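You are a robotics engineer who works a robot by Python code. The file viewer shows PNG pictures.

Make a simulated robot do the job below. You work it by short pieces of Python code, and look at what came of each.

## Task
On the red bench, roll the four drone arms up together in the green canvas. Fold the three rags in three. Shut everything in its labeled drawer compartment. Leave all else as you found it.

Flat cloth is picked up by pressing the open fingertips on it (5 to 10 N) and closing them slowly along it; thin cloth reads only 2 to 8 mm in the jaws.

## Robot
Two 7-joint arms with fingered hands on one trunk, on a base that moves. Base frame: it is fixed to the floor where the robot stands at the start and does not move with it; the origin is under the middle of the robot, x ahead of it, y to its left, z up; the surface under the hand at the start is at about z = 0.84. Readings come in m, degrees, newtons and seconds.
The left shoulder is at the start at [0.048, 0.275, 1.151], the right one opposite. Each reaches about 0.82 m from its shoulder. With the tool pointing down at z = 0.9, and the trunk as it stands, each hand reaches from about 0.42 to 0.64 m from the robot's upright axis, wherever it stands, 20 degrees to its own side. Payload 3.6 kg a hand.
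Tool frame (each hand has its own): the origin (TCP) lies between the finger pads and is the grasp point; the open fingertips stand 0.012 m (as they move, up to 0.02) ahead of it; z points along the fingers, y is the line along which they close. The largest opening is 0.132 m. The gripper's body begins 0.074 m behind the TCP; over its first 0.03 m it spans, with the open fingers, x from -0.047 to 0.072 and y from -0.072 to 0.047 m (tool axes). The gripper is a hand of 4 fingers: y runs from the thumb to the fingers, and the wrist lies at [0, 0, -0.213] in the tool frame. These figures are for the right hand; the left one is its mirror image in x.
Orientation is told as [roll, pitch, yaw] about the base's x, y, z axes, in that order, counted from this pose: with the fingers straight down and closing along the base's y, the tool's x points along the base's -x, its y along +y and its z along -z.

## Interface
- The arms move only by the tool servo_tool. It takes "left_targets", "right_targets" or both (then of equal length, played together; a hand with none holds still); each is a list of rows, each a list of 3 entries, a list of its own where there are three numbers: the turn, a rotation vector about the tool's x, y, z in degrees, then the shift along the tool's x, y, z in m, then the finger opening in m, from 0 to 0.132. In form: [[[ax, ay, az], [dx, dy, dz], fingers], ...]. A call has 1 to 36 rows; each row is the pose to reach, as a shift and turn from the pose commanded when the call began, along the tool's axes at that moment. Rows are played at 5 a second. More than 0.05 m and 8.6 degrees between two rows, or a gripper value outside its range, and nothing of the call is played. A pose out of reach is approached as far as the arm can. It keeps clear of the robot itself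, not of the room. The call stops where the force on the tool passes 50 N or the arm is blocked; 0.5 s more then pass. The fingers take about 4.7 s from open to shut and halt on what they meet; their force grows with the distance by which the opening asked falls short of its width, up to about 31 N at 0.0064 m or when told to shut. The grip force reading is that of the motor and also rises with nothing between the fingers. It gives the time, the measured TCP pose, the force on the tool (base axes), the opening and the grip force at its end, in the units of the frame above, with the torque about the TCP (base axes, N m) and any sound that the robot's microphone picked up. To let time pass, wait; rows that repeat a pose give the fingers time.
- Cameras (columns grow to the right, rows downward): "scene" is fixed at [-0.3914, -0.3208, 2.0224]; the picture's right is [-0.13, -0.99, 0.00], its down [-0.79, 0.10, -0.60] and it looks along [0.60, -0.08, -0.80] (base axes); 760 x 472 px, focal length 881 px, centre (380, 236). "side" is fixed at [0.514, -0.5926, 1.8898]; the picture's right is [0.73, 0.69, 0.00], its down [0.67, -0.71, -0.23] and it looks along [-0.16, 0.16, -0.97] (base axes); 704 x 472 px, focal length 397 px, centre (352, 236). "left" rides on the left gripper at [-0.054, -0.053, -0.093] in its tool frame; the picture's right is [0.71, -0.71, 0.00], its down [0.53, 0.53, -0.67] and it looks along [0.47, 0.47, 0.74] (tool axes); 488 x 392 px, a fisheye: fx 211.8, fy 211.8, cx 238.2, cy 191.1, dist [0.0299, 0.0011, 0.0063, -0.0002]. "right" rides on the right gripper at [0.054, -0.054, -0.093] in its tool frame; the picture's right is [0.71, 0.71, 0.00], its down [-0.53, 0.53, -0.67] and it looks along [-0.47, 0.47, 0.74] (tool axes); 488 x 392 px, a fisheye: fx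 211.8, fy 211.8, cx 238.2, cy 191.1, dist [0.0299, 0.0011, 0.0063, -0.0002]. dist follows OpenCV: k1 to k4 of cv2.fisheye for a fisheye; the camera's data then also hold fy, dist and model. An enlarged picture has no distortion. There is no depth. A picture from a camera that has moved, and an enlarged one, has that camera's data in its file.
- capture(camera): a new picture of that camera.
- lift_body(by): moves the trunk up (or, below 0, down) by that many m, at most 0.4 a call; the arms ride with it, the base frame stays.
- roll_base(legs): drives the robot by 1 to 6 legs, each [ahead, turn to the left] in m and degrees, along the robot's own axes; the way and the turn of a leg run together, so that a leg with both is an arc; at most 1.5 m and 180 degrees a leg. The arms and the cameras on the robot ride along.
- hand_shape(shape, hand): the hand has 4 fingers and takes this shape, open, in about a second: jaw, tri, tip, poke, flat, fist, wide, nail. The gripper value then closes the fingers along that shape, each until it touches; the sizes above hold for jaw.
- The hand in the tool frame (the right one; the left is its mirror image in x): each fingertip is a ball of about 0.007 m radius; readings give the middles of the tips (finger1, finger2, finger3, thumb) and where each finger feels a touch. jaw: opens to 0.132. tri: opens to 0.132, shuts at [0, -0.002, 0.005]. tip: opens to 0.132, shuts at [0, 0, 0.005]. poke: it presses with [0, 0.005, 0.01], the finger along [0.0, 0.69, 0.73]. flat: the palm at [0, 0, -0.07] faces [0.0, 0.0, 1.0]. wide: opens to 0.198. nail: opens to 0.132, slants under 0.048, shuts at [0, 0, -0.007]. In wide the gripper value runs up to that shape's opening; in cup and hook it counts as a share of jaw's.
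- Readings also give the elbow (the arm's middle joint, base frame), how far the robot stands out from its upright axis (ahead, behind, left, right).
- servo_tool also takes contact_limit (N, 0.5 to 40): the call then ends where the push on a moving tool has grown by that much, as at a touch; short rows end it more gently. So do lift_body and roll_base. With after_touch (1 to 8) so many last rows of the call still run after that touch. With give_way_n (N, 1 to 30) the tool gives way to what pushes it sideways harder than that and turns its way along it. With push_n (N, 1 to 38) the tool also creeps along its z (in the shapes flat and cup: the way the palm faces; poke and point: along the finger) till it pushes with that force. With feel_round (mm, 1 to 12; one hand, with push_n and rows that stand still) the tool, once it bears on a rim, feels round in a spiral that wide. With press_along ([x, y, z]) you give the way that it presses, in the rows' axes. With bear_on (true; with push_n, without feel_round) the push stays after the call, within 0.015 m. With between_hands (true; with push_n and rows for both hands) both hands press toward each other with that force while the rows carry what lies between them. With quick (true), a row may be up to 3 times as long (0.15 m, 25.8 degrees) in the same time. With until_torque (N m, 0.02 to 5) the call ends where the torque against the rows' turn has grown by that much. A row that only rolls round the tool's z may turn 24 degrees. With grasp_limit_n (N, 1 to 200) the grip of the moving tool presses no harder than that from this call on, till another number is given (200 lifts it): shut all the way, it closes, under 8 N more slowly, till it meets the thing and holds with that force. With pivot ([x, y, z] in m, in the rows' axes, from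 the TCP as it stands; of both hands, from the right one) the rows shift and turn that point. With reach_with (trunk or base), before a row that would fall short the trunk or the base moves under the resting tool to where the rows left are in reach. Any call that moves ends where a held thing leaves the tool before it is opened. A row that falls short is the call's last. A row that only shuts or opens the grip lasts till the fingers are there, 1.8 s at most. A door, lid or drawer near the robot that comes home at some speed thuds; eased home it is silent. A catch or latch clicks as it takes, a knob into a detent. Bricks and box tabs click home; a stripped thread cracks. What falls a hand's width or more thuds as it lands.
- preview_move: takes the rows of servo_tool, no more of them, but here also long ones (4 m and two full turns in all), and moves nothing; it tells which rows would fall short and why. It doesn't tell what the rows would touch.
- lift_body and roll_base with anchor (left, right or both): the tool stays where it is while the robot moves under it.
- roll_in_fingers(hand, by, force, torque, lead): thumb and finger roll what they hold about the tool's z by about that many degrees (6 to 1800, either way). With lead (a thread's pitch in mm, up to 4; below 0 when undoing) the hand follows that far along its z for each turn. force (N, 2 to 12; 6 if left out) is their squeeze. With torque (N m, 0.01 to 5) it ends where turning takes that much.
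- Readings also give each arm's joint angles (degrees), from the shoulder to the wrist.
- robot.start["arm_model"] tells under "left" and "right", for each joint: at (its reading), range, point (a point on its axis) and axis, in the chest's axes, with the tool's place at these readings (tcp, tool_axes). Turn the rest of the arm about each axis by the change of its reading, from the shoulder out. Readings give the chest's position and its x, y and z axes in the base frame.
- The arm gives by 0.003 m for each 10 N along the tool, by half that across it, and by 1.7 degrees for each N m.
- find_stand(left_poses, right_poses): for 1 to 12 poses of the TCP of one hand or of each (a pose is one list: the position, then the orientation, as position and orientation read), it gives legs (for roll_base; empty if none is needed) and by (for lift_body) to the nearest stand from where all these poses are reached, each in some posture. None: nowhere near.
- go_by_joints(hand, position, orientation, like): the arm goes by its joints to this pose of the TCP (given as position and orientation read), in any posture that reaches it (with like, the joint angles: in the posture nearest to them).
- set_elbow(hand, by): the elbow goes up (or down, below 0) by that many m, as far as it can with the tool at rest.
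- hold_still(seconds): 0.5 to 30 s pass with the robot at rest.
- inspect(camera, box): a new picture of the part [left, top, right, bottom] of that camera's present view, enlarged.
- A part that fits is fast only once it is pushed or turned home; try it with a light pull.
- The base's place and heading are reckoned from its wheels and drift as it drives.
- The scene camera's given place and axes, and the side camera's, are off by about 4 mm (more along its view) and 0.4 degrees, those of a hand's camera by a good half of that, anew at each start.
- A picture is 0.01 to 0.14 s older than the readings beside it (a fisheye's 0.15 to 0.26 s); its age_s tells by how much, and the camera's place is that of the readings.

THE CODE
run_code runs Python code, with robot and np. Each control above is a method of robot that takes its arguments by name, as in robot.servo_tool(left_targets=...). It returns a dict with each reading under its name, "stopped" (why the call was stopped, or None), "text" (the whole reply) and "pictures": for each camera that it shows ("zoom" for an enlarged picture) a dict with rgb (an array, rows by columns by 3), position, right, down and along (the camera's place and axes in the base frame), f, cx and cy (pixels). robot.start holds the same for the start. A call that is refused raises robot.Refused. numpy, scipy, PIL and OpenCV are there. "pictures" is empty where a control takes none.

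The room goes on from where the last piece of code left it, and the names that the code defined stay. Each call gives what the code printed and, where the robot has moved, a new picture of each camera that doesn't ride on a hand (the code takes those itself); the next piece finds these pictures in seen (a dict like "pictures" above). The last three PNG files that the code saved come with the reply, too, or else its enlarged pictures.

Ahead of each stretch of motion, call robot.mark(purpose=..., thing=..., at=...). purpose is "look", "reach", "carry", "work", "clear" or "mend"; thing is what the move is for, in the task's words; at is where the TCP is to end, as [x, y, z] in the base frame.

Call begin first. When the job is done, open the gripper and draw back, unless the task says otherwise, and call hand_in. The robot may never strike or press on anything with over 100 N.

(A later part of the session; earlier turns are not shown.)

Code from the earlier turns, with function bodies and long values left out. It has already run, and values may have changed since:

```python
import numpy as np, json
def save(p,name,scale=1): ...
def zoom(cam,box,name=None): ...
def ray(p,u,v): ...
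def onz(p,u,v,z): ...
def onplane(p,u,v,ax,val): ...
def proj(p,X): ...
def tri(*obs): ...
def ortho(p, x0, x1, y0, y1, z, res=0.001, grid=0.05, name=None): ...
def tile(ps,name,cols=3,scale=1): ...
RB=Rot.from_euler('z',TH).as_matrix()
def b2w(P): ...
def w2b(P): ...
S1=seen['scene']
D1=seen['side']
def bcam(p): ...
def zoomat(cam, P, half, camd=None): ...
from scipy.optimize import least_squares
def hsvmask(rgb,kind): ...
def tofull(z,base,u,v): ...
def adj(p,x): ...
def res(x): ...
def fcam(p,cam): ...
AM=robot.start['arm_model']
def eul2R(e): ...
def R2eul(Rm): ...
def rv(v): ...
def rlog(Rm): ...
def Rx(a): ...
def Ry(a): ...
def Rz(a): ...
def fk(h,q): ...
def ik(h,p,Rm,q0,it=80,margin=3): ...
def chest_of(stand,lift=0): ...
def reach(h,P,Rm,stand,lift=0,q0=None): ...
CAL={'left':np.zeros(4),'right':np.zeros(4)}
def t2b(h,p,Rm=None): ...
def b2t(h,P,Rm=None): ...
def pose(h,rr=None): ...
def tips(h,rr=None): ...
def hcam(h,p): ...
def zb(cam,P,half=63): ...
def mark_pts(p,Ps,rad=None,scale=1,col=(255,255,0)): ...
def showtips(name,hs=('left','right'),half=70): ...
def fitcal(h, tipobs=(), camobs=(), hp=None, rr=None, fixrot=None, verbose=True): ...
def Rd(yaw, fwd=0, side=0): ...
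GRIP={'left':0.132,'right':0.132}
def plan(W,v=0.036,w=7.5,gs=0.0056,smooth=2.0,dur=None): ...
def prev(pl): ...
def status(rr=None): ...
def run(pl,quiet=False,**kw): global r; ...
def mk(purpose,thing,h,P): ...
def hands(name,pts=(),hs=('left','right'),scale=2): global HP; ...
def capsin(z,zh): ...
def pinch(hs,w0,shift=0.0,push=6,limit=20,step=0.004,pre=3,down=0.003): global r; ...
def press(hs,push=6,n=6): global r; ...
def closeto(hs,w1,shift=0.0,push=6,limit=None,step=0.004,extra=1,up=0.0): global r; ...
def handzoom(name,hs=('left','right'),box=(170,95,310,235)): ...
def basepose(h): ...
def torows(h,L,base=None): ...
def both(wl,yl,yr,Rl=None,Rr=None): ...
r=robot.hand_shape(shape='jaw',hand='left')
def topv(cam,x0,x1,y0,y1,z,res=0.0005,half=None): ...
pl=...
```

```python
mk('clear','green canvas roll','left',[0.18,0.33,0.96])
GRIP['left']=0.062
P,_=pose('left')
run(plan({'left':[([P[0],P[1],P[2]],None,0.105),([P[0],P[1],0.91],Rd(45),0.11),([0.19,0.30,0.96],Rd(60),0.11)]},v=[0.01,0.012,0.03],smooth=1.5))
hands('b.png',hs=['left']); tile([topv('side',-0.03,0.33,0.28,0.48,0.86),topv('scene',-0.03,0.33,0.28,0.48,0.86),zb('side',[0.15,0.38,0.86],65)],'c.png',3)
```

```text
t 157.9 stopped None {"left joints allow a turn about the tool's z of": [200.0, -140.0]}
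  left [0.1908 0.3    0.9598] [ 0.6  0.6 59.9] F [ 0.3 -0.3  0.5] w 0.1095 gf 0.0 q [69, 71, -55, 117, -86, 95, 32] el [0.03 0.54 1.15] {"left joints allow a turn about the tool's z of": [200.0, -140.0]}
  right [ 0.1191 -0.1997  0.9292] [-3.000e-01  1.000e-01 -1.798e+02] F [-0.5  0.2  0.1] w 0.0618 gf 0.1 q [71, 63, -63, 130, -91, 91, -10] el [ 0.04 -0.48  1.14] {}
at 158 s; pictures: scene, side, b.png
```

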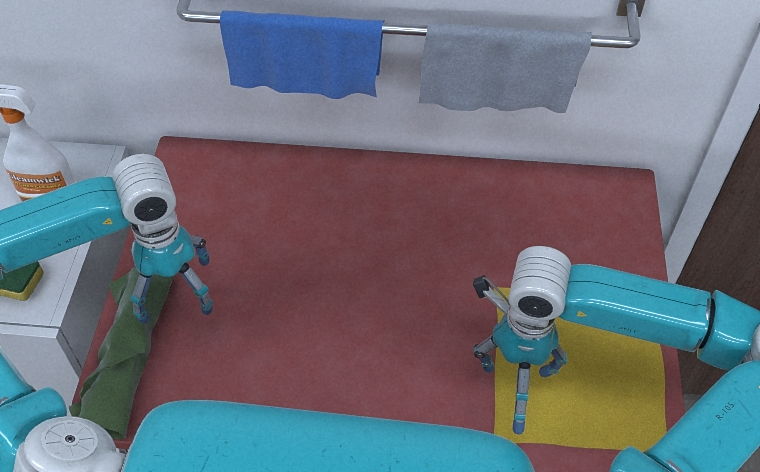

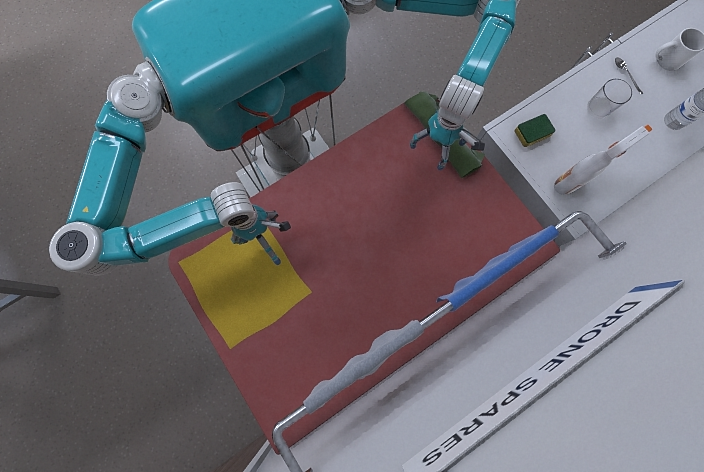

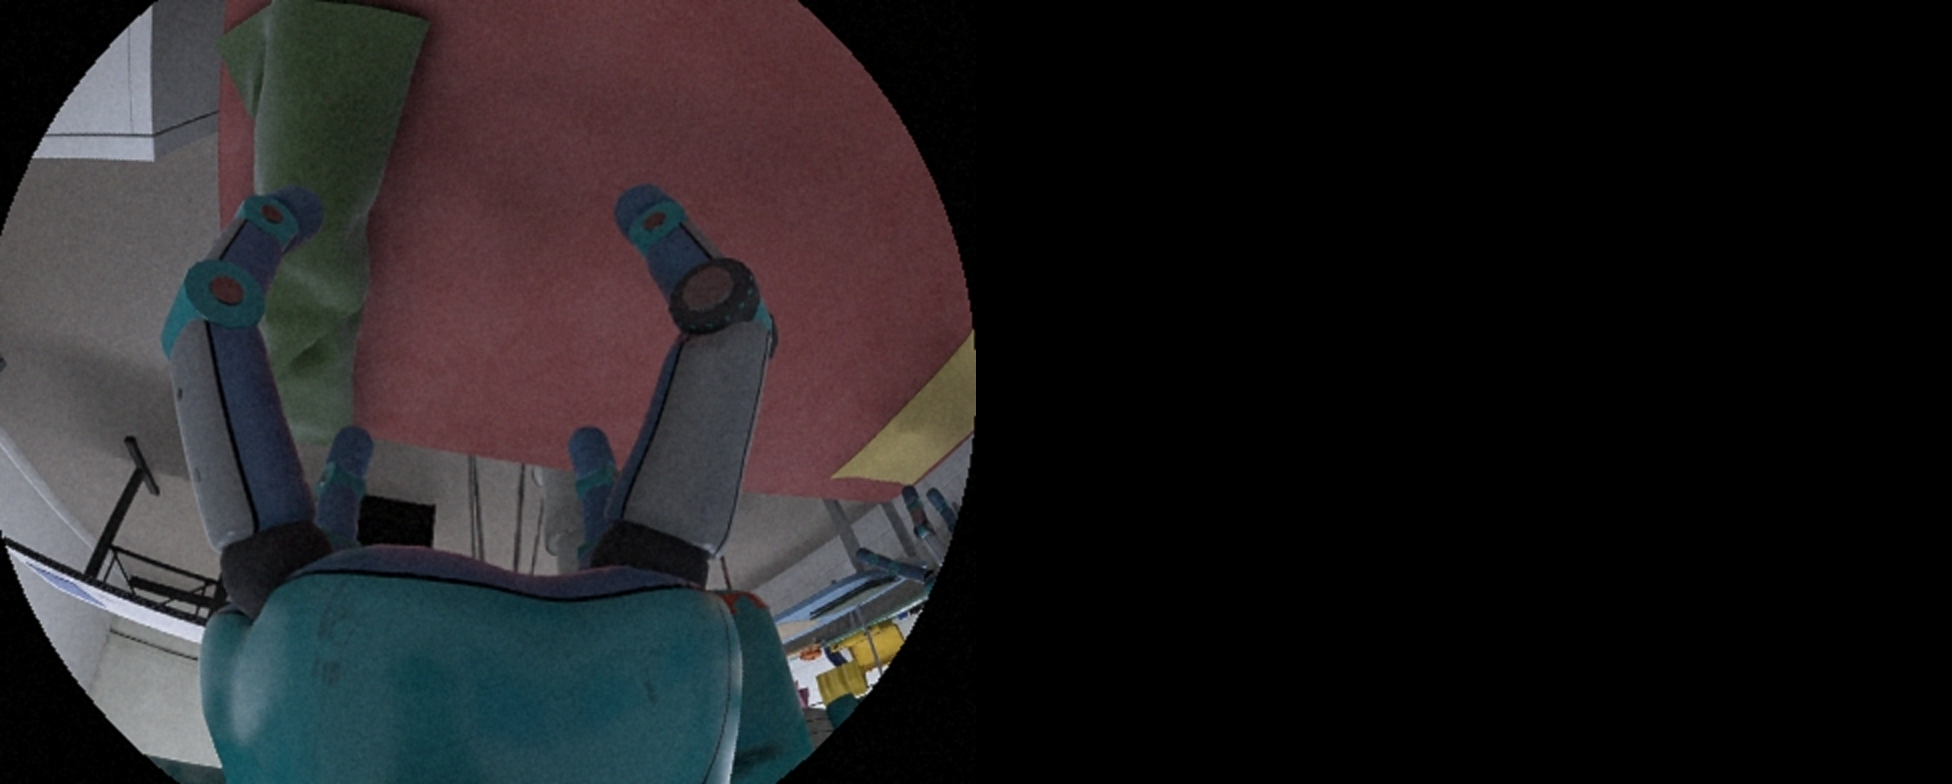

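```python
roll0=topv('scene',-0.03,0.33,0.28,0.48,0.86,res=0.0006)
tile([roll0,topv('side',-0.03,0.33,0.28,0.48,0.86,res=0.0006)],'c.png',2)
ZS=[zb('scene',[0.5,0.15,1.12],120),zb('scene',[0.5,-0.14,1.12],120)]; ZD=[zb('side',[0.5,0.15,1.12],100),zb('side',[0.5,-0.14,1.12],100)]
tile(ZS+ZD,'a.png',2)
```

```text
at 158 s; pictures: c.png, a.png
```

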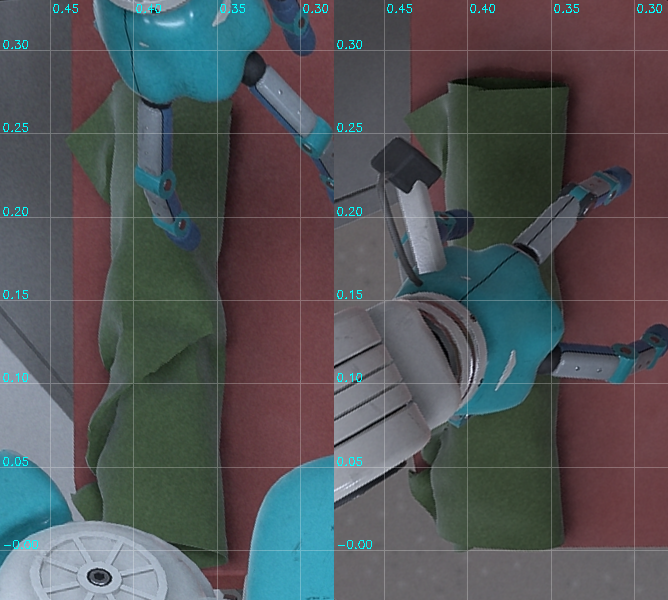

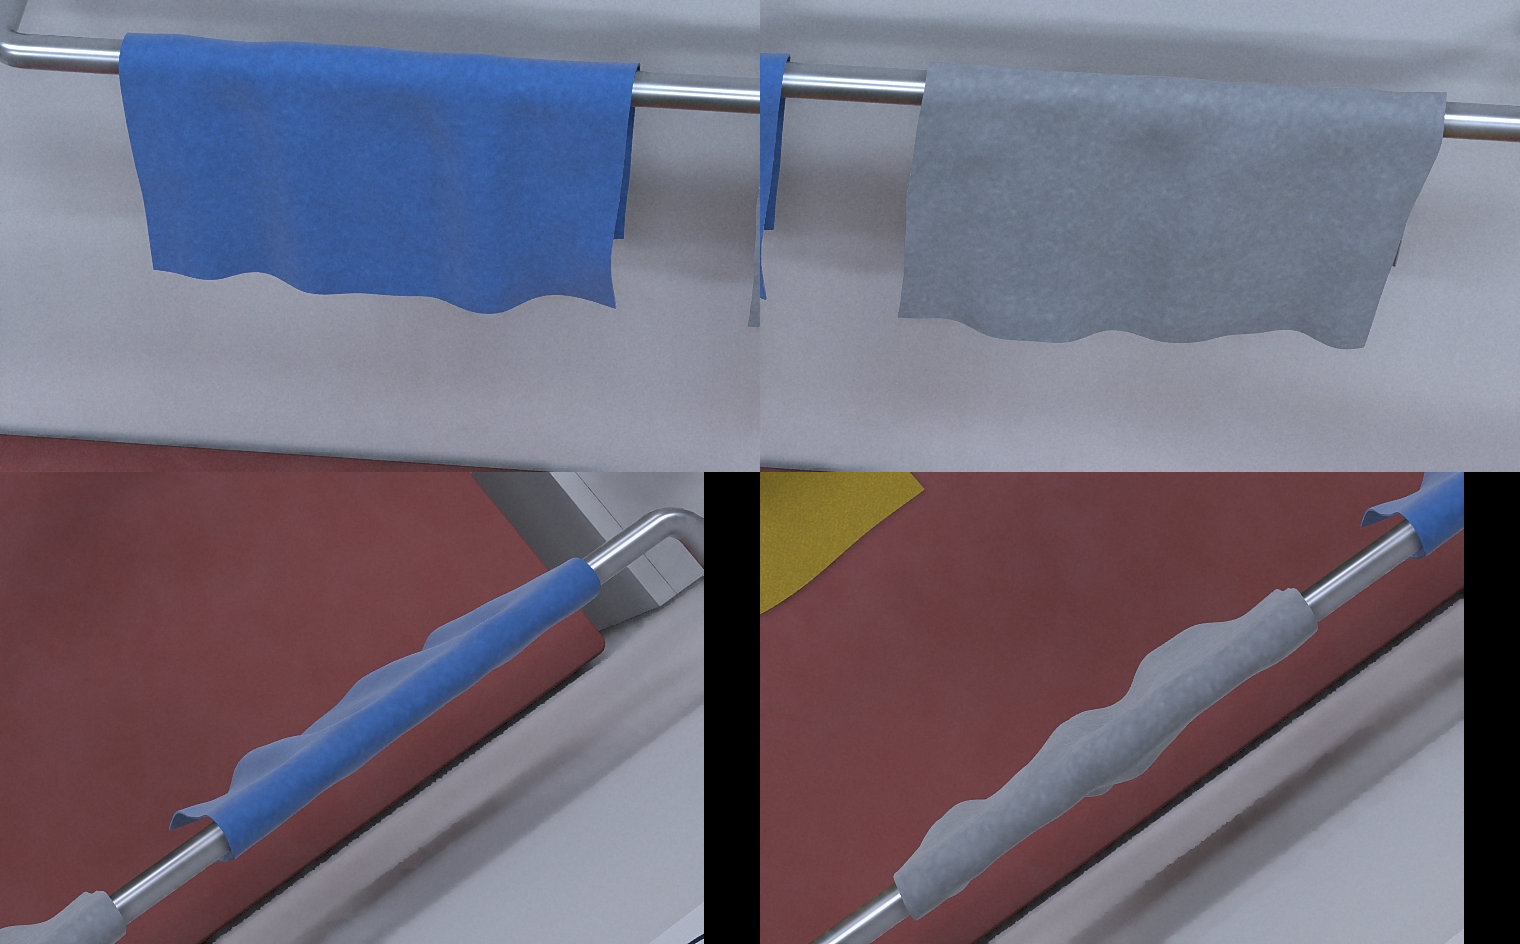

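```python
print('blue LR',tri((ZS[0],615,308),(ZD[0],169,357)))
print('rail',tri((ZS[0],634,88),(ZD[0],222,368)),tri((ZS[1],164,87),(ZD[1],549,143)),tri((ZS[1],684,119),(ZD[1],140,423)),tri((ZS[0],120,57),(ZD[0],594,104)))
for X in (0.49,0.5,0.51):
    print(X,'blue LL',onplane(ZS[0],153,270,0,X).round(3),'grey LL',onplane(ZS[1],138,317,0,X).round(3),'grey LR',onplane(ZS[1],604,347,0,X).round(3))
for X in (0.51,0.52,0.53):
    print(X,'blue rear',onplane(ZS[0],623,238,0,X).round(3),'grey rear',onplane(ZS[1],635,266,0,X).round(3))
print('wall',onz(fcam(S1,'scene'),400,151,0.842))
print('cab',tri((fcam(S1,'scene'),60,328),(fcam(D1,'side'),484,128)),'spray',tri((fcam(S1,'scene'),10,92),(fcam(D1,'side'),625,142)))
```

```text
blue LR (array([0.50047586, 0.03777383, 1.0623078 ]), [0.00011759127059721122, 0.00011759127059718038])
rail (array([0.51128927, 0.02974674, 1.19035553]), [0.00014200925429204645, 0.00014200925429205287]) (array([ 0.51298725, -0.03457185,  1.18933394]), [0.0003112707954473228, 0.00031127079544728567]) (array([ 0.50949438, -0.26839439,  1.19309023]), [8.767476486272821e-05, 8.767476486277286e-05]) (array([0.51037701, 0.26887213, 1.19055043]), [0.001067916563087926, 0.0010679165630878517])
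0.49 blue LL [0.49  0.264 1.077] grey LL [ 0.49  -0.028  1.066] grey LR [ 0.49  -0.253  1.068]
0.5 blue LL [0.5   0.267 1.067] grey LL [ 0.5   -0.028  1.057] grey LR [ 0.5   -0.255  1.058]
0.51 blue LL [0.51  0.271 1.057] grey LL [ 0.51  -0.028  1.047] grey LR [ 0.51  -0.257  1.049]
0.51 blue rear [0.51  0.035 1.1  ] grey rear [ 0.51  -0.262  1.103]
0.52 blue rear [0.52  0.036 1.091] grey rear [ 0.52  -0.264  1.094]
0.53 blue rear [0.53  0.037 1.081] grey rear [ 0.53  -0.266  1.084]
wall [0.59446124 0.004998   0.842     ]
cab (array([0.18377924, 0.51252921, 0.81670008]), [0.0006656047187874681, 0.0006656047187872917]) spray (array([0.44961844, 0.60376366, 1.06801892]), [0.001028717809326379, 0.001028717809326338])
at 158 s; pictures: none, as the robot has not moved
```

```python
def stand():
    x,y,hd=r['robot x, y, heading']; P=(t2b('left',[x,y,0])+t2b('right',[x,y,0]))/2
    return (round(P[0],3),round(P[1],3),round(hd+12.8+(CAL['left'][3]+CAL['right'][3])/2,1))
print(stand())
def chain(h,poses,st,lift=0,q0=None):
    q=np.array(q0 if q0 is not None else r[h+'_joint angles']); cp,cr=chest_of(st,lift); out=[]
    for P,Rm in poses:
        q,e,ea,pts=ik(h,cr.T@(np.array(P)-cp),cr.T@Rm,q); out.append('%s%s'%(np.round(q).astype(int).tolist(),'' if e<0.002 and ea<1 else ' X%.3f'%e)+' ez%.2f'%(pts[3]@cr.T+cp)[2])
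    return out
def Rg(h,pitch,inw=0):
    return Rz(-inw if h=='left' else inw)@Rd(135 if h=='left' else 45,pitch)
for nm,yl,yr,sts in (('blue',0.246,0.06,[(-0.205,0.024,12),(-0.22,0.17,0),(-0.21,0.12,5)]),('grey',-0.05,-0.234,[(-0.205,0.024,-14),(-0.22,-0.1,-3)])):
  for st in sts:
    print(nm,st)
    for h,y in (('left',yl),('right',yr)):
        o=chain(h,[([0.3,y,1.0],Rg(h,30)),([0.38,y,1.03],Rg(h,60)),([0.43,y,1.04],Rg(h,90)),([0.46,y,1.05],Rg(h,120,5)),([0.508,y,1.075],Rg(h,120,5)),([0.36,y,1.13],Rg(h,80)),([0.25,y,1.13],Rg(h,45)),([0.06,y,0.93],Rg(h,10))],st)
        print('  ',h,o[4],'|',o[6],'|',o[7])
```

```text
(np.float64(-0.226), np.float64(0.018), np.float64(-1.3))
blue (-0.205, 0.024, 12)
   left [91, -9, -134, 5, -161, 42, 169] X0.063 ez1.08 | [121, 8, -74, 5, -89, 98, 58] X0.151 ez1.28 | [96, -6, -125, 5, -40, 112, 61] X0.216 ez1.11
   right [85, -11, -140, 5, -161, 66, 169] X0.050 ez1.05 | [129, -20, -144, 5, -43, 104, 106] X0.138 ez1.22 | [107, -20, -144, 5, -12, 112, 100] X0.184 ez1.13
blue (-0.22, 0.17, 0)
   left [88, -11, -138, 5, -161, 54, 169] X0.050 ez1.06 | [125, -5, -84, 5, -90, 101, 83] X0.142 ez1.26 | [102, -20, -96, 5, -68, 112, 90] X0.198 ez1.12
   right [88, -9, -138, 5, -161, 54, 169] X0.060 ez1.06 | [124, 0, -85, 5, -88, 102, 78] X0.153 ez1.27 | [101, -20, -134, 5, -32, 112, 87] X0.211 ez1.11
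blue (-0.21, 0.12, 5)
   left [89, -12, -137, 5, -161, 51, 169] X0.057 ez1.06 | [124, -2, -81, 5, -89, 100, 75] X0.149 ez1.27 | [101, -20, -116, 5, -50, 112, 83] X0.209 ez1.11
   right [106, 10, -127, 57, -161, 79, 169] X0.046 ez1.19 | [115, 50, -78, 122, -106, 91, 148] ez1.31 | [75, 29, -64, 139, -103, 109, 169] ez1.08
grey (-0.205, 0.024, -14)
   left [86, -11, -140, 5, -161, 66, 169] X0.040 ez1.05 | [129, -20, -144, 5, -42, 102, 108] X0.122 ez1.22 | [109, -20, -144, 5, -10, 112, 103] X0.169 ez1.14
   right [65, 15, -50, 44, -101, -38, 19] ez1.01 | [94, 60, -60, 120, 69, -82, -67] ez1.23 | [54, 49, -42, 141, 74, -111, -59] ez1.03
grey (-0.22, -0.1, -3)
   left [88, -11, -138, 5, -161, 57, 169] X0.050 ez1.06 | [125, -6, -85, 5, -91, 102, 87] X0.141 ez1.26 | [102, -20, -95, 5, -68, 112, 93] X0.195 ez1.12
   right [89, -9, -137, 5, -161, 51, 169] X0.059 ez1.06 | [123, 1, -83, 5, -88, 100, 74] X0.152 ez1.27 | [100, -17, -133, 5, -33, 112, 82] X0.211 ez1.11
at 158 s; pictures: none, as the robot has not moved
```

```python
def interp(poses,n=4):
    out=[poses[0]]
    for (P0,Ra),(P1,Rb) in zip(poses[:-1],poses[1:]):
        for k in range(1,n+1): out.append((np.array(P0)+(np.array(P1)-P0)*k/n,Ra@rv(rlog(Ra.T@Rb)*k/n)))
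    return out
for nm,yl,yr,yo,sts in (('blue',0.246,0.06,0.055,[(-0.2,0.02,12),(-0.22,0.17,0),(-0.21,0.12,5)]),('grey',-0.05,-0.234,0.10,[(-0.2,0.02,-14),(-0.21,-0.1,-3)])):
  for st in sts:
    print(nm,st)
    for h,y in (('left',yl),('right',yr)):
        o=chain(h,interp([([0.508,y,1.075],Rg(h,120,5)),([0.36,y,1.13],Rg(h,80)),([0.27,y+yo,1.11],Rg(h,45)),([0.08,y+yo,0.93],Rg(h,5)),([0.16,y+yo,0.87],Rg(h,-30))]),st,q0=[65,15,-50,44,-100,-38,19])
        print('  ',h,*[o[i] for i in (0,4,8,12,16)],sep=' | ')
```

```text
blue (-0.2, 0.02, 12)
   | left | [62, 16, -49, 52, -94, -39, 8] ez1.00 | [64, 39, -43, 116, 9, -76, -74] ez1.05 | [86, 64, -56, 120, 65, -81, -70] ez1.20 | [83, 69, -77, 138, 87, -79, -61] ez1.19 | [85, 43, -90, 84, 114, -94, -93] ez1.14
   | right | [53, 9, -36, 64, -85, -51, -31] ez0.95 | [54, -3, -29, 109, -37, -97, -98] ez0.95 | [58, -20, -19, 102, -32, -112, -103] X0.042 ez0.97 | [5, -20, -49, 123, -23, -112, -87] X0.081 ez0.84 | [82, 18, -76, 74, 112, -88, -54] ez1.09
blue (-0.22, 0.17, 0)
   | left | [59, 10, -41, 55, -88, -44, -13] ez0.98 | [56, 11, -31, 112, -16, -90, -92] ez0.97 | [51, -20, -1, 121, -30, -112, -136] X0.032 ez0.94 | [-10, -20, -38, 141, -38, -112, -131] X0.082 ez0.84 | [110, -20, 144, 69, -115, -100, -155] X0.048 ez1.16
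   | right | [56, 15, -40, 60, -88, -42, -13] ez0.97 | [55, 17, -30, 116, -11, -90, -91] ez0.97 | [54, -20, -10, 112, -28, -112, -122] X0.031 ez0.96 | [-9, -20, -46, 137, -35, -112, -120] X0.078 ez0.84 | [82, 26, -80, 79, 113, -92, -68] ez1.10
blue (-0.21, 0.12, 5)
   | left | [59, 11, -44, 55, -89, -41, -8] ez0.98 | [58, 18, -34, 114, -7, -88, -88] ez0.98 | [101, 59, -72, 123, 67, -83, -51] ez1.25 | [95, 56, -86, 139, 88, -76, -38] ez1.21 | [85, 40, -88, 88, 116, -90, -79] ez1.14
   | right | [52, 14, -37, 66, -85, -44, -24] ez0.95 | [52, 8, -27, 117, -22, -94, -98] ez0.95 | [53, -20, -15, 112, -32, -112, -117] X0.037 ez0.95 | [-10, -20, -51, 135, -36, -112, -111] X0.078 ez0.84 | [81, 26, -78, 81, 112, -90, -60] ez1.10
grey (-0.2, 0.02, -14)
   | left | [54, 7, -36, 61, -85, -53, -31] ez0.95 | [55, -5, -29, 106, -39, -97, -96] ez0.95 | [43, -20, -12, 127, -44, -112, -128] X0.043 ez0.92 | [-19, -20, -53, 141, -47, -112, -112] X0.082 ez0.85 | [11, -20, -9, 106, -4, -112, -104] X0.138 ez0.84
   | right | [65, 16, -52, 47, -96, -39, 16] ez1.01 | [67, 44, -48, 114, 13, -70, -69] ez1.08 | [102, 43, -70, 114, 64, -83, -54] ez1.24 | [98, 42, -86, 130, 89, -75, -41] ez1.21 | [88, 24, -88, 75, 116, -93, -83] ez1.13
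grey (-0.21, -0.1, -3)
   | left | [55, 10, -39, 61, -86, -45, -21] ez0.96 | [54, 7, -30, 113, -22, -93, -95] ez0.96 | [47, -20, 1, 128, -34, -112, -141] X0.037 ez0.93 | [-12, -20, -36, 141, -42, -112, -132] X0.093 ez0.84 | [113, -20, 144, 83, -115, -96, -165] X0.044 ez1.17
   | right | [56, 15, -41, 61, -88, -41, -11] ez0.97 | [56, 21, -32, 117, -7, -89, -89] ez0.98 | [114, 36, -80, 109, 69, -85, -38] ez1.29 | [105, 29, -87, 122, 92, -74, -24] ez1.23 | [87, 20, -84, 74, 116, -90, -70] ez1.12
at 158 s; pictures: none, as the robot has not moved
```

```python
mk('reach','grey rag','right',[0.508,-0.234,1.075])
r=robot.roll_base(legs=[[0.02,-12.5]])
r=robot.hand_shape(shape='jaw',hand='right'); GRIP['right']=0.132
status(); print(stand())
def tz(h,pitch,inw=0): return Rg(h,pitch,inw)[:,2]
GY={'left':-0.05,'right':-0.234}
PG={h:np.array([0.508,GY[h],1.075]) for h in GY}
for Rf in (Rg,):
    pl=plan({h:[([0.36,GY[h]+(0.03 if h=='left' else -0.02),1.02],Rf(h,50),0.09),(PG[h]-[0.06,0,0.03],Rf(h,118,5),0.07)] for h in GY},w=8)
    prev(pl)
tile([roll0,topv('scene',-0.03,0.33,0.28,0.48,0.86,res=0.0006)],'c.png',2)
```

```text
t 160.3 stopped None {}
  left [0.2619 0.2108 0.9597] [ 0.6  0.6 47.3] F [ 0.2 -0.5  0.4] w 0.1095 gf 0.1 q [69, 71, -55, 117, -86, 95, 32] el [0.16 0.48 1.15] {}
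  right [ 0.0832 -0.2619  0.9293] [-3.000e-01  1.000e-01  1.676e+02] F [-0.3  0.2  0.2] w 0.1306 gf 0.1 q [71, 63, -63, 130, -91, 91, -11] el [-0.06 -0.52  1.14] {}
(np.float64(-0.202), np.float64(0.03), np.float64(-13.6))
27 rows: left hand would fall short: row 23, 24, 25, 26, 27 (row 23: joint 5, 7 at its end (1 is at the shoulder); short by 0.006 m and 5.0 degrees; another posture of the arm reaches the last pose; with reach_with the robot looks for a place from which the rows are in reach)
right hand would fall short: row 21, 22, 23, 24, 25, 26, 27 (row 21: joint 5 at its end (1 is at the shoulder); short by 0.011 m and 9.0 degrees; another posture of the arm reaches the last pose; with reach_with the robot looks for a place from which the rows are in reach)
left fingertips at the last pose, as now bent (base frame): [[0.563, -0.493, 1.009], [0.535, -0.576, 1.009], [0.496, -0.563, 1.086], [0.524, -0.48, 1.087]]
right fingertips at the last pose, as now bent (base frame): [[0.507, -0.761, 0.997], [0.522, -0.66, 0.998], [0.474, -0.652, 1.088], [0.46, -0.753, 1.088]]
at 160 s; pictures: scene, side, c.png
```

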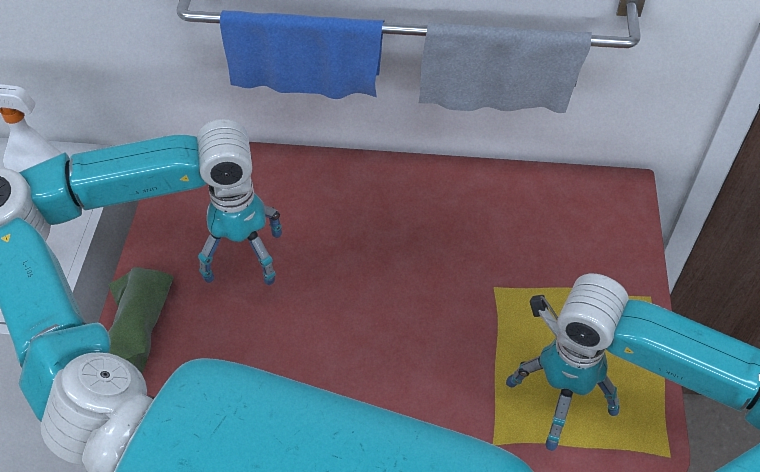

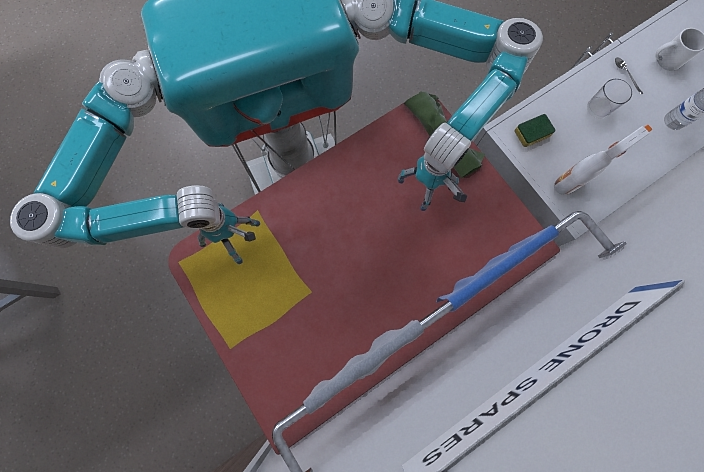

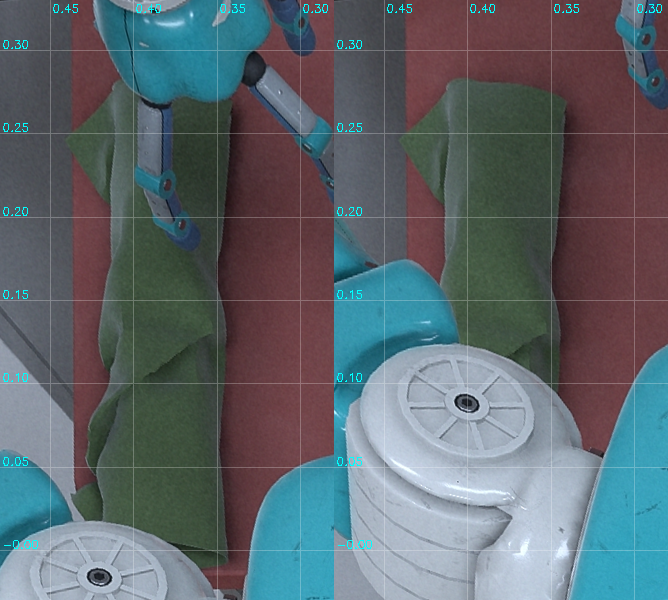

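```python
def chest_now(h):
    cp=t2b(h,r['chest position']); cr=Rz(CAL[h][3])@RB.T@np.array(r['chest axes']).T; return cp,cr
def ikb(h,P,Rm,q0,elbow=None):
    cp,cr=chest_now(h); q=np.array(q0,float)
    q,e,ea,pts=ik(h,cr.T@(np.array(P)-cp),cr.T@Rm,q)
    return q,e,ea,pts@cr.T+cp
def swing(h,q1,n=8):
    cp,cr=chest_now(h); q0=np.array(r[h+'_joint angles'])
    for k in range(n+1):
        t,Rc,pts,_=fk(h,q0+(q1-q0)*k/n); print('   tcp',(cr@t+cp).round(2),'wrist',(cr@pts[5]+cp).round(2),'elbow',(cr@pts[3]+cp).round(2))
PRE={h:PG[h]-[0.085,0,0.035] for h in GY}; QP={}
for h in GY:
    for q0 in ([65,15,-50,60,-100,-45,0],[75,30,-65,70,-120,-55,20]):
        q,e,ea,pts=ikb(h,PRE[h],Rg(h,118,6),q0); print(h,q.round(),round(e,3),pts[3].round(2)); QP[h]=q
        print('    grasp',ikb(h,PG[h],Rg(h,120,6),q)[0].round())
    swing(h,QP[h])
```

```text
left [ 42.   6. -41.  79. -84. -58. -43.] 0.0 [0.11 0.23 0.9 ]
    grasp [ 57.   7. -40.  59. -82. -55. -29.]
left [ 43.   6. -42.  79. -83. -59. -42.] 0.0 [0.11 0.23 0.9 ]
    grasp [ 57.   8. -41.  59. -82. -55. -29.]
   tcp [0.26 0.21 0.96] wrist [0.26 0.21 1.17] elbow [0.16 0.48 1.15]
   tcp [0.27 0.1  0.95] wrist [0.28 0.18 1.15] elbow [0.18 0.45 1.11]
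   tcp [0.28 0.01 0.97] wrist [0.29 0.16 1.12] elbow [0.19 0.42 1.08]
   tcp [ 0.3  -0.07  1.  ] wrist [0.29 0.13 1.09] elbow [0.19 0.39 1.04]
   tcp [ 0.32 -0.11  1.04] wrist [0.29 0.1  1.06] elbow [0.19 0.36 1.01]
   tcp [ 0.35 -0.13  1.08] wrist [0.29 0.06 1.03] elbow [0.17 0.33 0.98]
   tcp [ 0.39 -0.12  1.09] wrist [0.28 0.03 0.99] elbow [0.16 0.29 0.95]
   tcp [ 0.41 -0.09  1.08] wrist [0.26 0.   0.97] elbow [0.14 0.26 0.92]
   tcp [ 0.42 -0.05  1.04] wrist [ 0.24 -0.03  0.94] elbow [0.11 0.23 0.9 ]
right [ 48.  26. -48.  76. -88. -37.  -3.] 0.0 [-0.02 -0.39  0.95]
    grasp [ 67.  17. -57.  43. -96. -41.  22.]
right [ 50.  27. -52.  76. -86. -40.  -3.] 0.0 [-0.01 -0.4   0.96]
    grasp [ 67.  18. -59.  43. -94. -42.  22.]
   tcp [ 0.08 -0.26  0.93] wrist [ 0.08 -0.26  1.14] elbow [-0.06 -0.52  1.14]
   tcp [ 0.13 -0.2   0.93] wrist [ 0.11 -0.26  1.13] elbow [-0.04 -0.51  1.12]
   tcp [ 0.18 -0.14  0.94] wrist [ 0.14 -0.26  1.11] elbow [-0.03 -0.49  1.09]
   tcp [ 0.23 -0.1   0.97] wrist [ 0.16 -0.26  1.09] elbow [-0.03 -0.48  1.07]
   tcp [ 0.29 -0.09  1.  ] wrist [ 0.18 -0.26  1.07] elbow [-0.02 -0.47  1.05]
   tcp [ 0.34 -0.1   1.03] wrist [ 0.2  -0.26  1.04] elbow [-0.02 -0.45  1.03]
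   tcp [ 0.38 -0.13  1.04] wrist [ 0.22 -0.26  1.01] elbow [-0.01 -0.43  1.  ]
   tcp [ 0.41 -0.18  1.05] wrist [ 0.23 -0.26  0.98] elbow [-0.01 -0.42  0.98]
   tcp [ 0.42 -0.23  1.04] wrist [ 0.24 -0.25  0.94] elbow [-0.01 -0.4   0.96]
at 160 s; pictures: none, as the robot has not moved
```

```python
def ike(h,P,Rm,ez,q0,cpr=None):
    cp,cr=cpr or chest_now(h); lo,hi=np.array(AM[h]['range']).T
    def f(q):
        t,Rc,pts,_=fk(h,q); return np.r_[cr@t+cp-P,0.25*rlog(Rm@(cr@Rc).T),0.1*((cr@pts[3]+cp)[2]-ez)]
    s=least_squares(f,np.clip(q0,lo+3.1,hi-3.1),bounds=(lo+3,hi-3),x_scale=50); t,Rc,pts,_=fk(h,s.x)
    return s.x,np.linalg.norm(s.fun[:6]),pts@cr.T+cp
PRE={h:PG[h]-[0.08,0,0.02] for h in GY}
for h in GY:
    for ez in (1.0,1.05,1.1):
        q,e,pts=ike(h,PRE[h],Rg(h,112,6),ez,[70,30,-70,70,-70,-55,-20]); q2,e2,pts2=ike(h,PG[h],Rg(h,120,6),ez,q)
        print(h,ez,q.round(),round(e,3),pts[3].round(2),'grasp',q2.round(),round(e2,3))
        if ez==1.05: QP[h]=q
    swing(h,QP[h],6)
```

```text
left 1.0 [ 63.  21. -69.  85. -49. -82. -39.] 0.0 [0.19 0.26 1.  ] grasp [ 64.  14. -59.  59. -65. -66. -25.] 0.0
left 1.05 [ 73.  24. -83.  85. -38. -90. -31.] 0.0 [0.21 0.25 1.05] grasp [ 75.  18. -80.  59. -47. -76. -18.] 0.0
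left 1.1 [ 84.  24. -97.  85. -26. -97. -20.] 0.0 [0.22 0.23 1.1 ] grasp [  86.   18. -102.   59.  -28.  -84.   -7.] 0.0
   tcp [0.26 0.21 0.96] wrist [0.26 0.21 1.17] elbow [0.16 0.48 1.15]
   tcp [0.26 0.07 0.96] wrist [0.28 0.17 1.14] elbow [0.18 0.45 1.13]
   tcp [ 0.27 -0.05  1.  ] wrist [0.29 0.13 1.11] elbow [0.2  0.41 1.11]
   tcp [ 0.31 -0.12  1.05] wrist [0.28 0.09 1.07] elbow [0.21 0.37 1.09]
   tcp [ 0.37 -0.13  1.09] wrist [0.27 0.05 1.04] elbow [0.21 0.33 1.08]
   tcp [ 0.42 -0.11  1.08] wrist [0.26 0.01 1.01] elbow [0.21 0.29 1.06]
   tcp [ 0.43 -0.05  1.06] wrist [ 0.23 -0.03  0.98] elbow [0.21 0.25 1.05]
right 1.0 [ 56.  33. -59.  82. -65. -41. -13.] 0.0 [-0.   -0.42  1.  ] grasp [  62.   12.  -38.   43. -118.  -34.   26.] 0.0
right 1.05 [ 66.  38. -76.  83. -58. -52.  -5.] 0.0 [ 0.01 -0.43  1.05] grasp [ 73.  20. -75.  43. -80. -48.  22.] 0.0
right 1.1 [ 77.  39. -93.  83. -51. -62.   3.] 0.0 [ 0.03 -0.42  1.1 ] grasp [  85.   19. -110.   43.  -50.  -61.   30.] 0.0
   tcp [ 0.08 -0.26  0.93] wrist [ 0.08 -0.26  1.14] elbow [-0.06 -0.52  1.14]
   tcp [ 0.13 -0.17  0.93] wrist [ 0.12 -0.26  1.12] elbow [-0.04 -0.51  1.12]
   tcp [ 0.19 -0.11  0.95] wrist [ 0.15 -0.26  1.1 ] elbow [-0.03 -0.49  1.11]
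   tcp [ 0.26 -0.08  0.99] wrist [ 0.17 -0.26  1.07] elbow [-0.02 -0.48  1.09]
   tcp [ 0.34 -0.1   1.03] wrist [ 0.2  -0.26  1.04] elbow [-0.   -0.46  1.08]
   tcp [ 0.4  -0.15  1.05] wrist [ 0.22 -0.26  1.01] elbow [ 0.01 -0.45  1.06]
   tcp [ 0.43 -0.23  1.06] wrist [ 0.23 -0.25  0.98] elbow [ 0.01 -0.43  1.05]
at 160 s; pictures: none, as the robot has not moved
```

```python
def gobj(h,P,Rm,q):
    global r
    p,Rt=b2t(h,P,Rm); r=robot.go_by_joints(hand=h,position=p.round(4).tolist(),orientation=R2eul(Rt).round(2).tolist(),like=[float(round(x,1)) for x in q])
W0={'left':np.array([0.40,0.06,1.05]),'right':np.array([0.40,-0.245,1.05])}
for h in ('left','right'):
    q,e,pts=ike(h,W0[h],Rg(h,105,6),1.08,QP[h]); print(h,q.round(),e)
    gobj(h,W0[h],Rg(h,105,6),q)
status()
def ragpath(GY,yo):
    return {h:[(np.array([0.508,GY[h],1.075])-[0.03,0,0.018],Rg(h,120,5)),([0.508,GY[h],1.075],Rg(h,120,5)),([0.44,GY[h],1.11],Rg(h,100,3)),([0.36,GY[h]+yo*0.3,1.13],Rg(h,70)),([0.27,GY[h]+yo*0.7,1.125],Rg(h,40)),([0.24,GY[h]+yo,1.10],Rg(h,25)),([0.08,GY[h]+yo,0.93],Rg(h,5)),([0.16,GY[h]+yo,0.87],Rg(h,-30))] for h in GY}
prev(plan(ragpath(GY,0.1)));
```

```text
left [ 72.  45. -86. 113. -31. -96. -31.] 3.861898855881032e-14
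Traceback (most recent call last):
  File "code55", line 8, in <module>
    gobj(h,W0[h],Rg(h,105,6),q)
    ~~~~^^^^^^^^^^^^^^^^^^^^^^^
  File "code55", line 4, in gobj
    p,Rt=b2t(h,P,Rm); r=robot.go_by_joints(hand=h,position=p.round(4).tolist(),orientation=R2eul(Rt).round(2).tolist(),like=[float(round(x,1)) for x in q])
                        ~~~~~~~~~~~~~~~~~~^^^^^^^^^^^^^^^^^^^^^^^^^^^^^^^^^^^^^^^^^^^^^^^^^^^^^^^^^^^^^^^^^^^^^^^^^^^^^^^^^^^^^^^^^^^^^^^^^^^^^^^^^^^^^^^^^
Refused: it found no way there; nothing moved
at 160 s; pictures: scene, side
```

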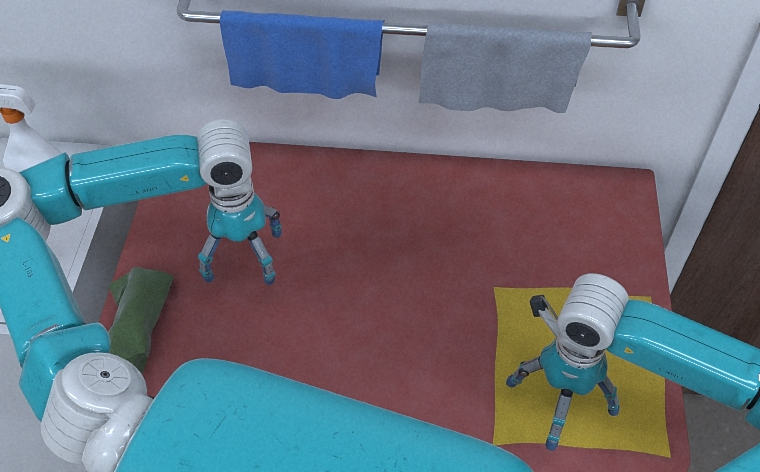

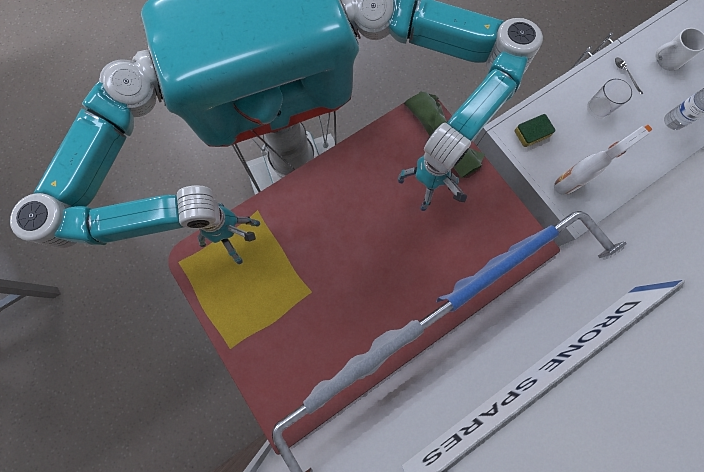

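```python
def armto(h,Wp,ez,q0):
    cp,cr=chest_now(h); lo,hi=np.array(AM[h]['range']).T
    def f(x):
        pts=fk(h,np.r_[x,q0[4:]])[2]@cr.T+cp; return np.r_[pts[5]-Wp,pts[3][2]-ez]
    s=least_squares(f,np.array(q0[:4],float),bounds=(lo[:4]+2,hi[:4]-2),x_scale=50); return np.r_[s.x,q0[4:]]
def jposes(h,qs,n=6,g=None):
    from scipy.interpolate import PchipInterpolator
    cp,cr=chest_now(h); sp=PchipInterpolator(np.arange(len(qs)),np.array(qs)); out=[]
    ts=np.linspace(0,len(qs)-1,n*(len(qs)-1)+1)[1:]
    for t in ts:
        p,Rc,pts,_=fk(h,sp(t)); out.append((cr@p+cp,cr@Rc,None if g is None else GRIP[h]+(g-GRIP[h])*t/ts[-1]))
    return out
W={}
for h,Wp in (('left',[0.23,0.25,1.08]),('right',[0.16,-0.33,1.06])):
    q0=np.array(r[h+'_joint angles']); qe,e,pts=ike(h,PRE[h],Rg(h,114,6),1.06,QP[h])
    qm=armto(h,np.array(Wp),1.09,np.r_[q0[:4],(q0[4]+qe[4])/2,0,(q0[6]+qe[6])/2]); print(h,qm.round(),qe.round())
    W[h]=jposes(h,[q0,qm,qe],g=0.07); W[h][-1]=(PRE[h],Rg(h,114,6),0.07)
    print([w[0].round(2).tolist() for w in W[h][1::2]])
print('gap',min(np.linalg.norm(a[0]-b[0]) for a,b in zip(W['left'],W['right'])))
plA=plan(W,w=7.8,smooth=1.5); prev(plA)
rp=ragpath(GY,0.1); prev(plan({h:W[h]+rp[h] for h in W},w=8,v=0.045));
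```

```text
left [ 47.  73. -50. 125. -61.   0.   2.] [ 76.  24. -87.  84. -37. -92. -27.]
[[0.22, 0.12, 0.94], [0.23, 0.06, 0.99], [0.29, 0.05, 1.08], [0.38, 0.06, 1.12], [0.45, 0.04, 1.08], [0.43, -0.05, 1.06]]
right [ 62.  59. -65. 107. -75.   0.  -6.] [ 69.  38. -81.  81. -59. -56.  -1.]
[[0.14, -0.17, 0.94], [0.23, -0.14, 0.99], [0.31, -0.18, 1.04], [0.37, -0.23, 1.07], [0.4, -0.25, 1.07], [0.43, -0.23, 1.06]]
gap 0.184
25 rows: left hand would fall short: row 21, 22, 23, 24, 25 (row 21: the arm would meet the robot's body; short by 0.006 m and 2.0 degrees; another posture of the arm reaches the last pose; with reach_with the robot looks for a place from which the rows are in reach)
left fingertips at the last pose, as now bent (base frame): [[0.541, -0.488, 1.017], [0.512, -0.571, 1.017], [0.479, -0.559, 1.097], [0.509, -0.477, 1.098]]
right fingertips at the last pose, as now bent (base frame): [[0.486, -0.756, 1.005], [0.499, -0.654, 1.006], [0.457, -0.648, 1.099], [0.445, -0.75, 1.099]]
Traceback (most recent call last):
  File "code56", line 22, in <module>
    rp=ragpath(GY,0.1); prev(plan({h:W[h]+rp[h] for h in W},w=8,v=0.045));
       ^^^^^^^
NameError: name 'ragpath' is not defined
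at 160 s; pictures: scene, side
```

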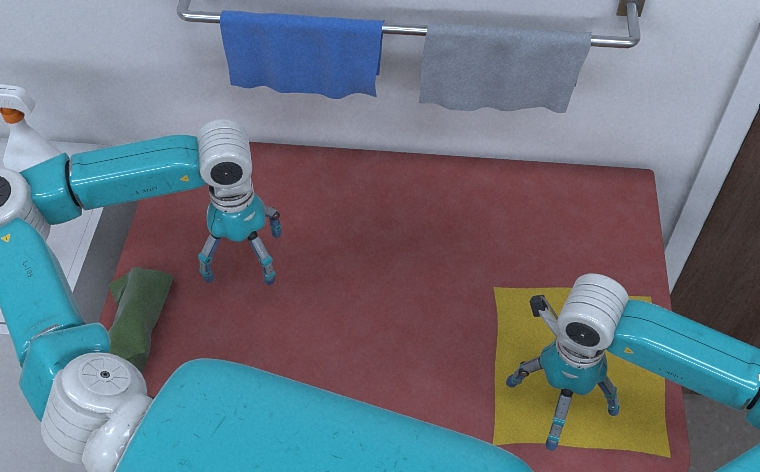

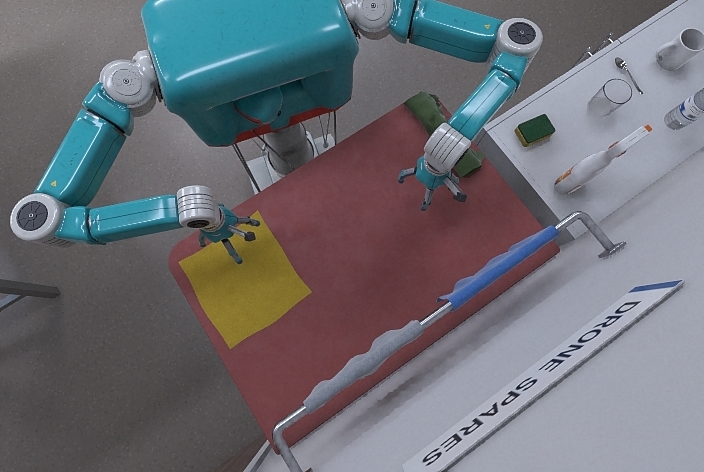

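```python
def ragpath(GY,yo,inw={'left':5,'right':5}):
    return {h:[(np.array([0.508,GY[h],1.075])-[0.03,0,0.018],Rg(h,120,inw[h])),([0.508,GY[h],1.075],Rg(h,120,inw[h])),([0.44,GY[h],1.11],Rg(h,100,inw[h])),([0.36,GY[h]+yo*0.3,1.13],Rg(h,70,inw[h]*0.6)),([0.27,GY[h]+yo*0.7,1.125],Rg(h,40)),([0.24,GY[h]+yo,1.10],Rg(h,25)),([0.08,GY[h]+yo,0.93],Rg(h,5)),([0.16,GY[h]+yo,0.87],Rg(h,-30))] for h in GY}
def pv(rowsd):
    o=robot.preview_move(**{h+'_targets':torows(h,[(np.array(w[0],float),w[1],0.07) for w in L]) for h,L in rowsd.items()})
    print('   ',' / '.join(l for l in o['text'].split('\n') if 'fingertips' not in l))
rp=ragpath(GY,0.1)
for h in ('left','right'):
    print(h); pv({h:W[h]}); pv({h:W[h]+rp[h]})
pv({h:W[h]+rp[h] for h in W})
```

```text
left
    every row is in reach
    every row is in reach
right
    every row is in reach
    every row is in reach
    every row is in reach
at 160 s; pictures: scene, side
```

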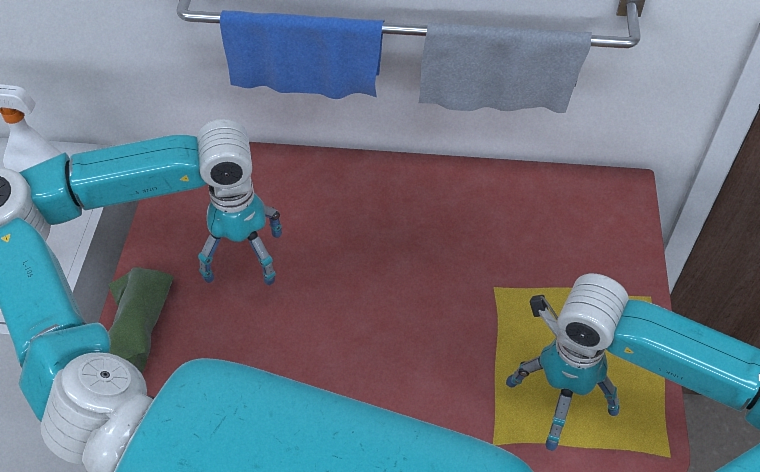

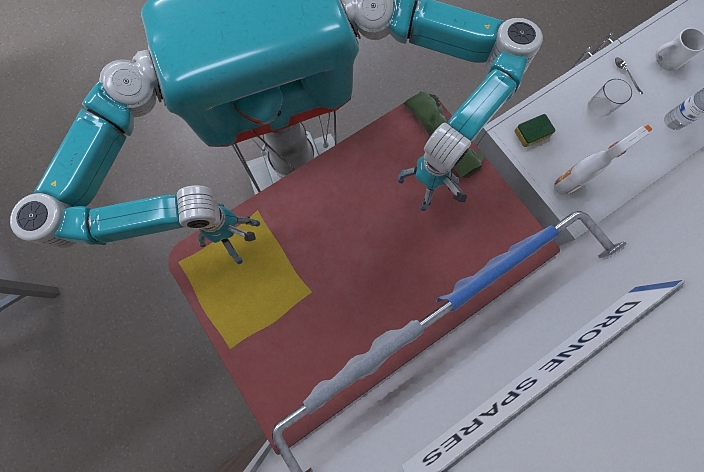

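```python
from scipy.interpolate import PchipInterpolator
def jplan(QS,g=None,v=0.04,w=7.8):
    ts=np.linspace(0,len(next(iter(QS.values())))-1,201); F={}; cost=np.zeros(200)
    for h,qs in QS.items():
        cp,cr=chest_now(h); sp=PchipInterpolator(np.arange(len(qs)),np.array(qs)); Pm,Rmm=pose(h)
        p0,R0_,_,_=fk(h,qs[0]); dp=Pm-(cr@p0+cp)
        F[h]=(lambda t,h=h,sp=sp,cp=cp,cr=cr,dp=dp:(lambda o:(cr@o[0]+cp+dp,cr@o[1]))(fk(h,sp(t))))
        X=[F[h](t) for t in ts]
        cost=np.maximum(cost,[max(np.linalg.norm(b[0]-a[0])/v,np.degrees(np.linalg.norm(rlog(a[1].T@b[1])))/w) for a,b in zip(X[:-1],X[1:])])
    C=np.r_[0,np.cumsum(cost)]; N=int(np.ceil(C[-1]))+1; s=np.r_[0.5,np.ones(N-2),0.5]; s=np.cumsum(s)/s.sum()
    tt=np.interp(s*C[-1],C,ts)
    return {h:[(*F[h](t),GRIP[h] if g is None else GRIP[h]+(g-GRIP[h])*min(1,1.3*u)) for t,u in zip(tt,s)] for h in QS}
QS={}
for h,Wp in (('left',[0.23,0.25,1.08]),('right',[0.16,-0.33,1.06])):
    q0=np.array(r[h+'_joint angles']); qe,e,pts=ike(h,PRE[h],Rg(h,114,6),1.06,QP[h])
    QS[h]=[q0,armto(h,np.array(Wp),1.09,np.r_[q0[:4],(q0[4]+qe[4])/2,0,(q0[6]+qe[6])/2]),qe]
plA=jplan(QS,0.07); o=prev(plA); n=len(plA['left'])
if 'every row' in o['text']:
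    k=int(n*0.72); run({h:L[:k] for h,L in plA.items()})
```

```text
25 rows: left hand would fall short: row 22, 23, 24, 25 (row 22: the arm would meet the robot's body; short by 0.03 m and 8.0 degrees; another posture of the arm reaches the last pose; with reach_with the robot looks for a place from which the rows are in reach)
left fingertips at the last pose, as now bent (base frame): [[0.542, -0.489, 1.015], [0.512, -0.571, 1.015], [0.479, -0.56, 1.095], [0.509, -0.477, 1.096]]
right fingertips at the last pose, as now bent (base frame): [[0.486, -0.756, 1.003], [0.5, -0.655, 1.004], [0.457, -0.648, 1.097], [0.446, -0.75, 1.097]]
at 160 s; pictures: scene, side
```

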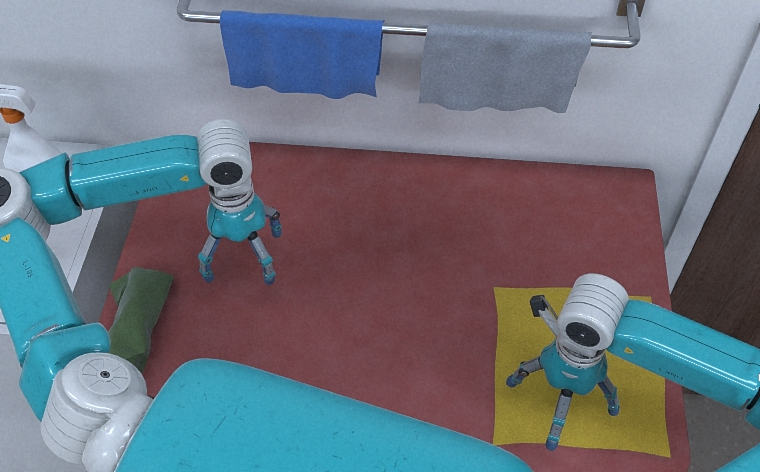

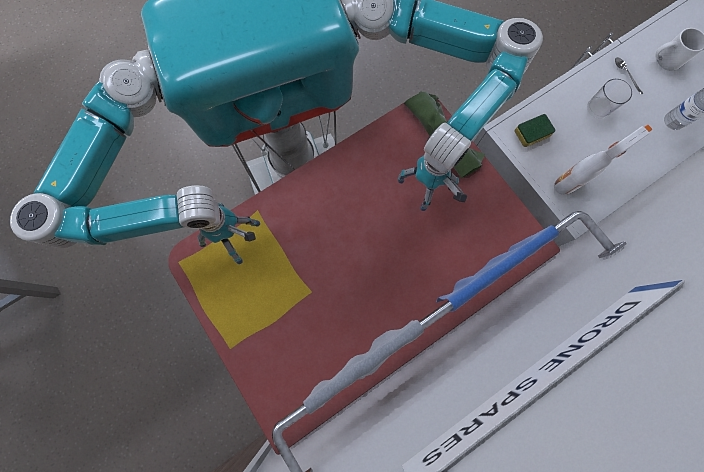

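```python
def qpose(h,q):
    cp,cr=chest_now(h); p,Rc,pts,_=fk(h,q); return cr@p+cp,cr@Rc
for h,t in (('left',1.55),('right',1.8)):
    q=PchipInterpolator([0,1,2],np.array(QS[h]))(t); P,Rm=qpose(h,q); print(h,q.round(),P.round(3)); swing(h,q,4)
    try: gobj(h,P,Rm,q)
    except robot.Refused as e: print('refused',e)
status()
```

```text
left [ 56.  55. -63. 110. -48. -51. -14.] [0.429 0.054 1.099]
   tcp [0.26 0.21 0.96] wrist [0.26 0.21 1.17] elbow [0.16 0.48 1.15]
   tcp [0.25 0.07 0.97] wrist [0.27 0.2  1.14] elbow [0.17 0.47 1.12]
   tcp [ 0.28 -0.02  1.03] wrist [0.27 0.19 1.1 ] elbow [0.17 0.46 1.1 ]
   tcp [ 0.35 -0.02  1.09] wrist [0.27 0.17 1.06] elbow [0.17 0.45 1.08]
   tcp [0.43 0.05 1.1 ] wrist [0.26 0.16 1.02] elbow [0.17 0.43 1.05]
refused it found no way there; nothing moved
right [ 66.  44. -76.  86. -62. -47.  -2.] [ 0.415 -0.247  1.063]
   tcp [ 0.08 -0.26  0.93] wrist [ 0.08 -0.26  1.14] elbow [-0.06 -0.52  1.14]
   tcp [ 0.15 -0.15  0.94] wrist [ 0.13 -0.27  1.11] elbow [-0.04 -0.5   1.12]
   tcp [ 0.25 -0.1   0.98] wrist [ 0.17 -0.27  1.07] elbow [-0.03 -0.49  1.1 ]
   tcp [ 0.36 -0.14  1.04] wrist [ 0.2  -0.28  1.03] elbow [-0.01 -0.47  1.08]
   tcp [ 0.42 -0.25  1.06] wrist [ 0.22 -0.29  0.98] elbow [-0.   -0.45  1.06]
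refused it found no way there; nothing moved
t 160.3 stopped None {}
  left [0.2619 0.2108 0.9597] [ 0.6  0.6 47.3] F [ 0.2 -0.5  0.4] w 0.1095 gf 0.1 q [69, 71, -55, 117, -86, 95, 32] el [0.16 0.48 1.15] {}
  right [ 0.0832 -0.2619  0.9293] [-3.000e-01  1.000e-01  1.676e+02] F [-0.3  0.2  0.2] w 0.1306 gf 0.1 q [71, 63, -63, 130, -91, 91, -11] el [-0.06 -0.52  1.14] {}
at 160 s; pictures: scene, side
```

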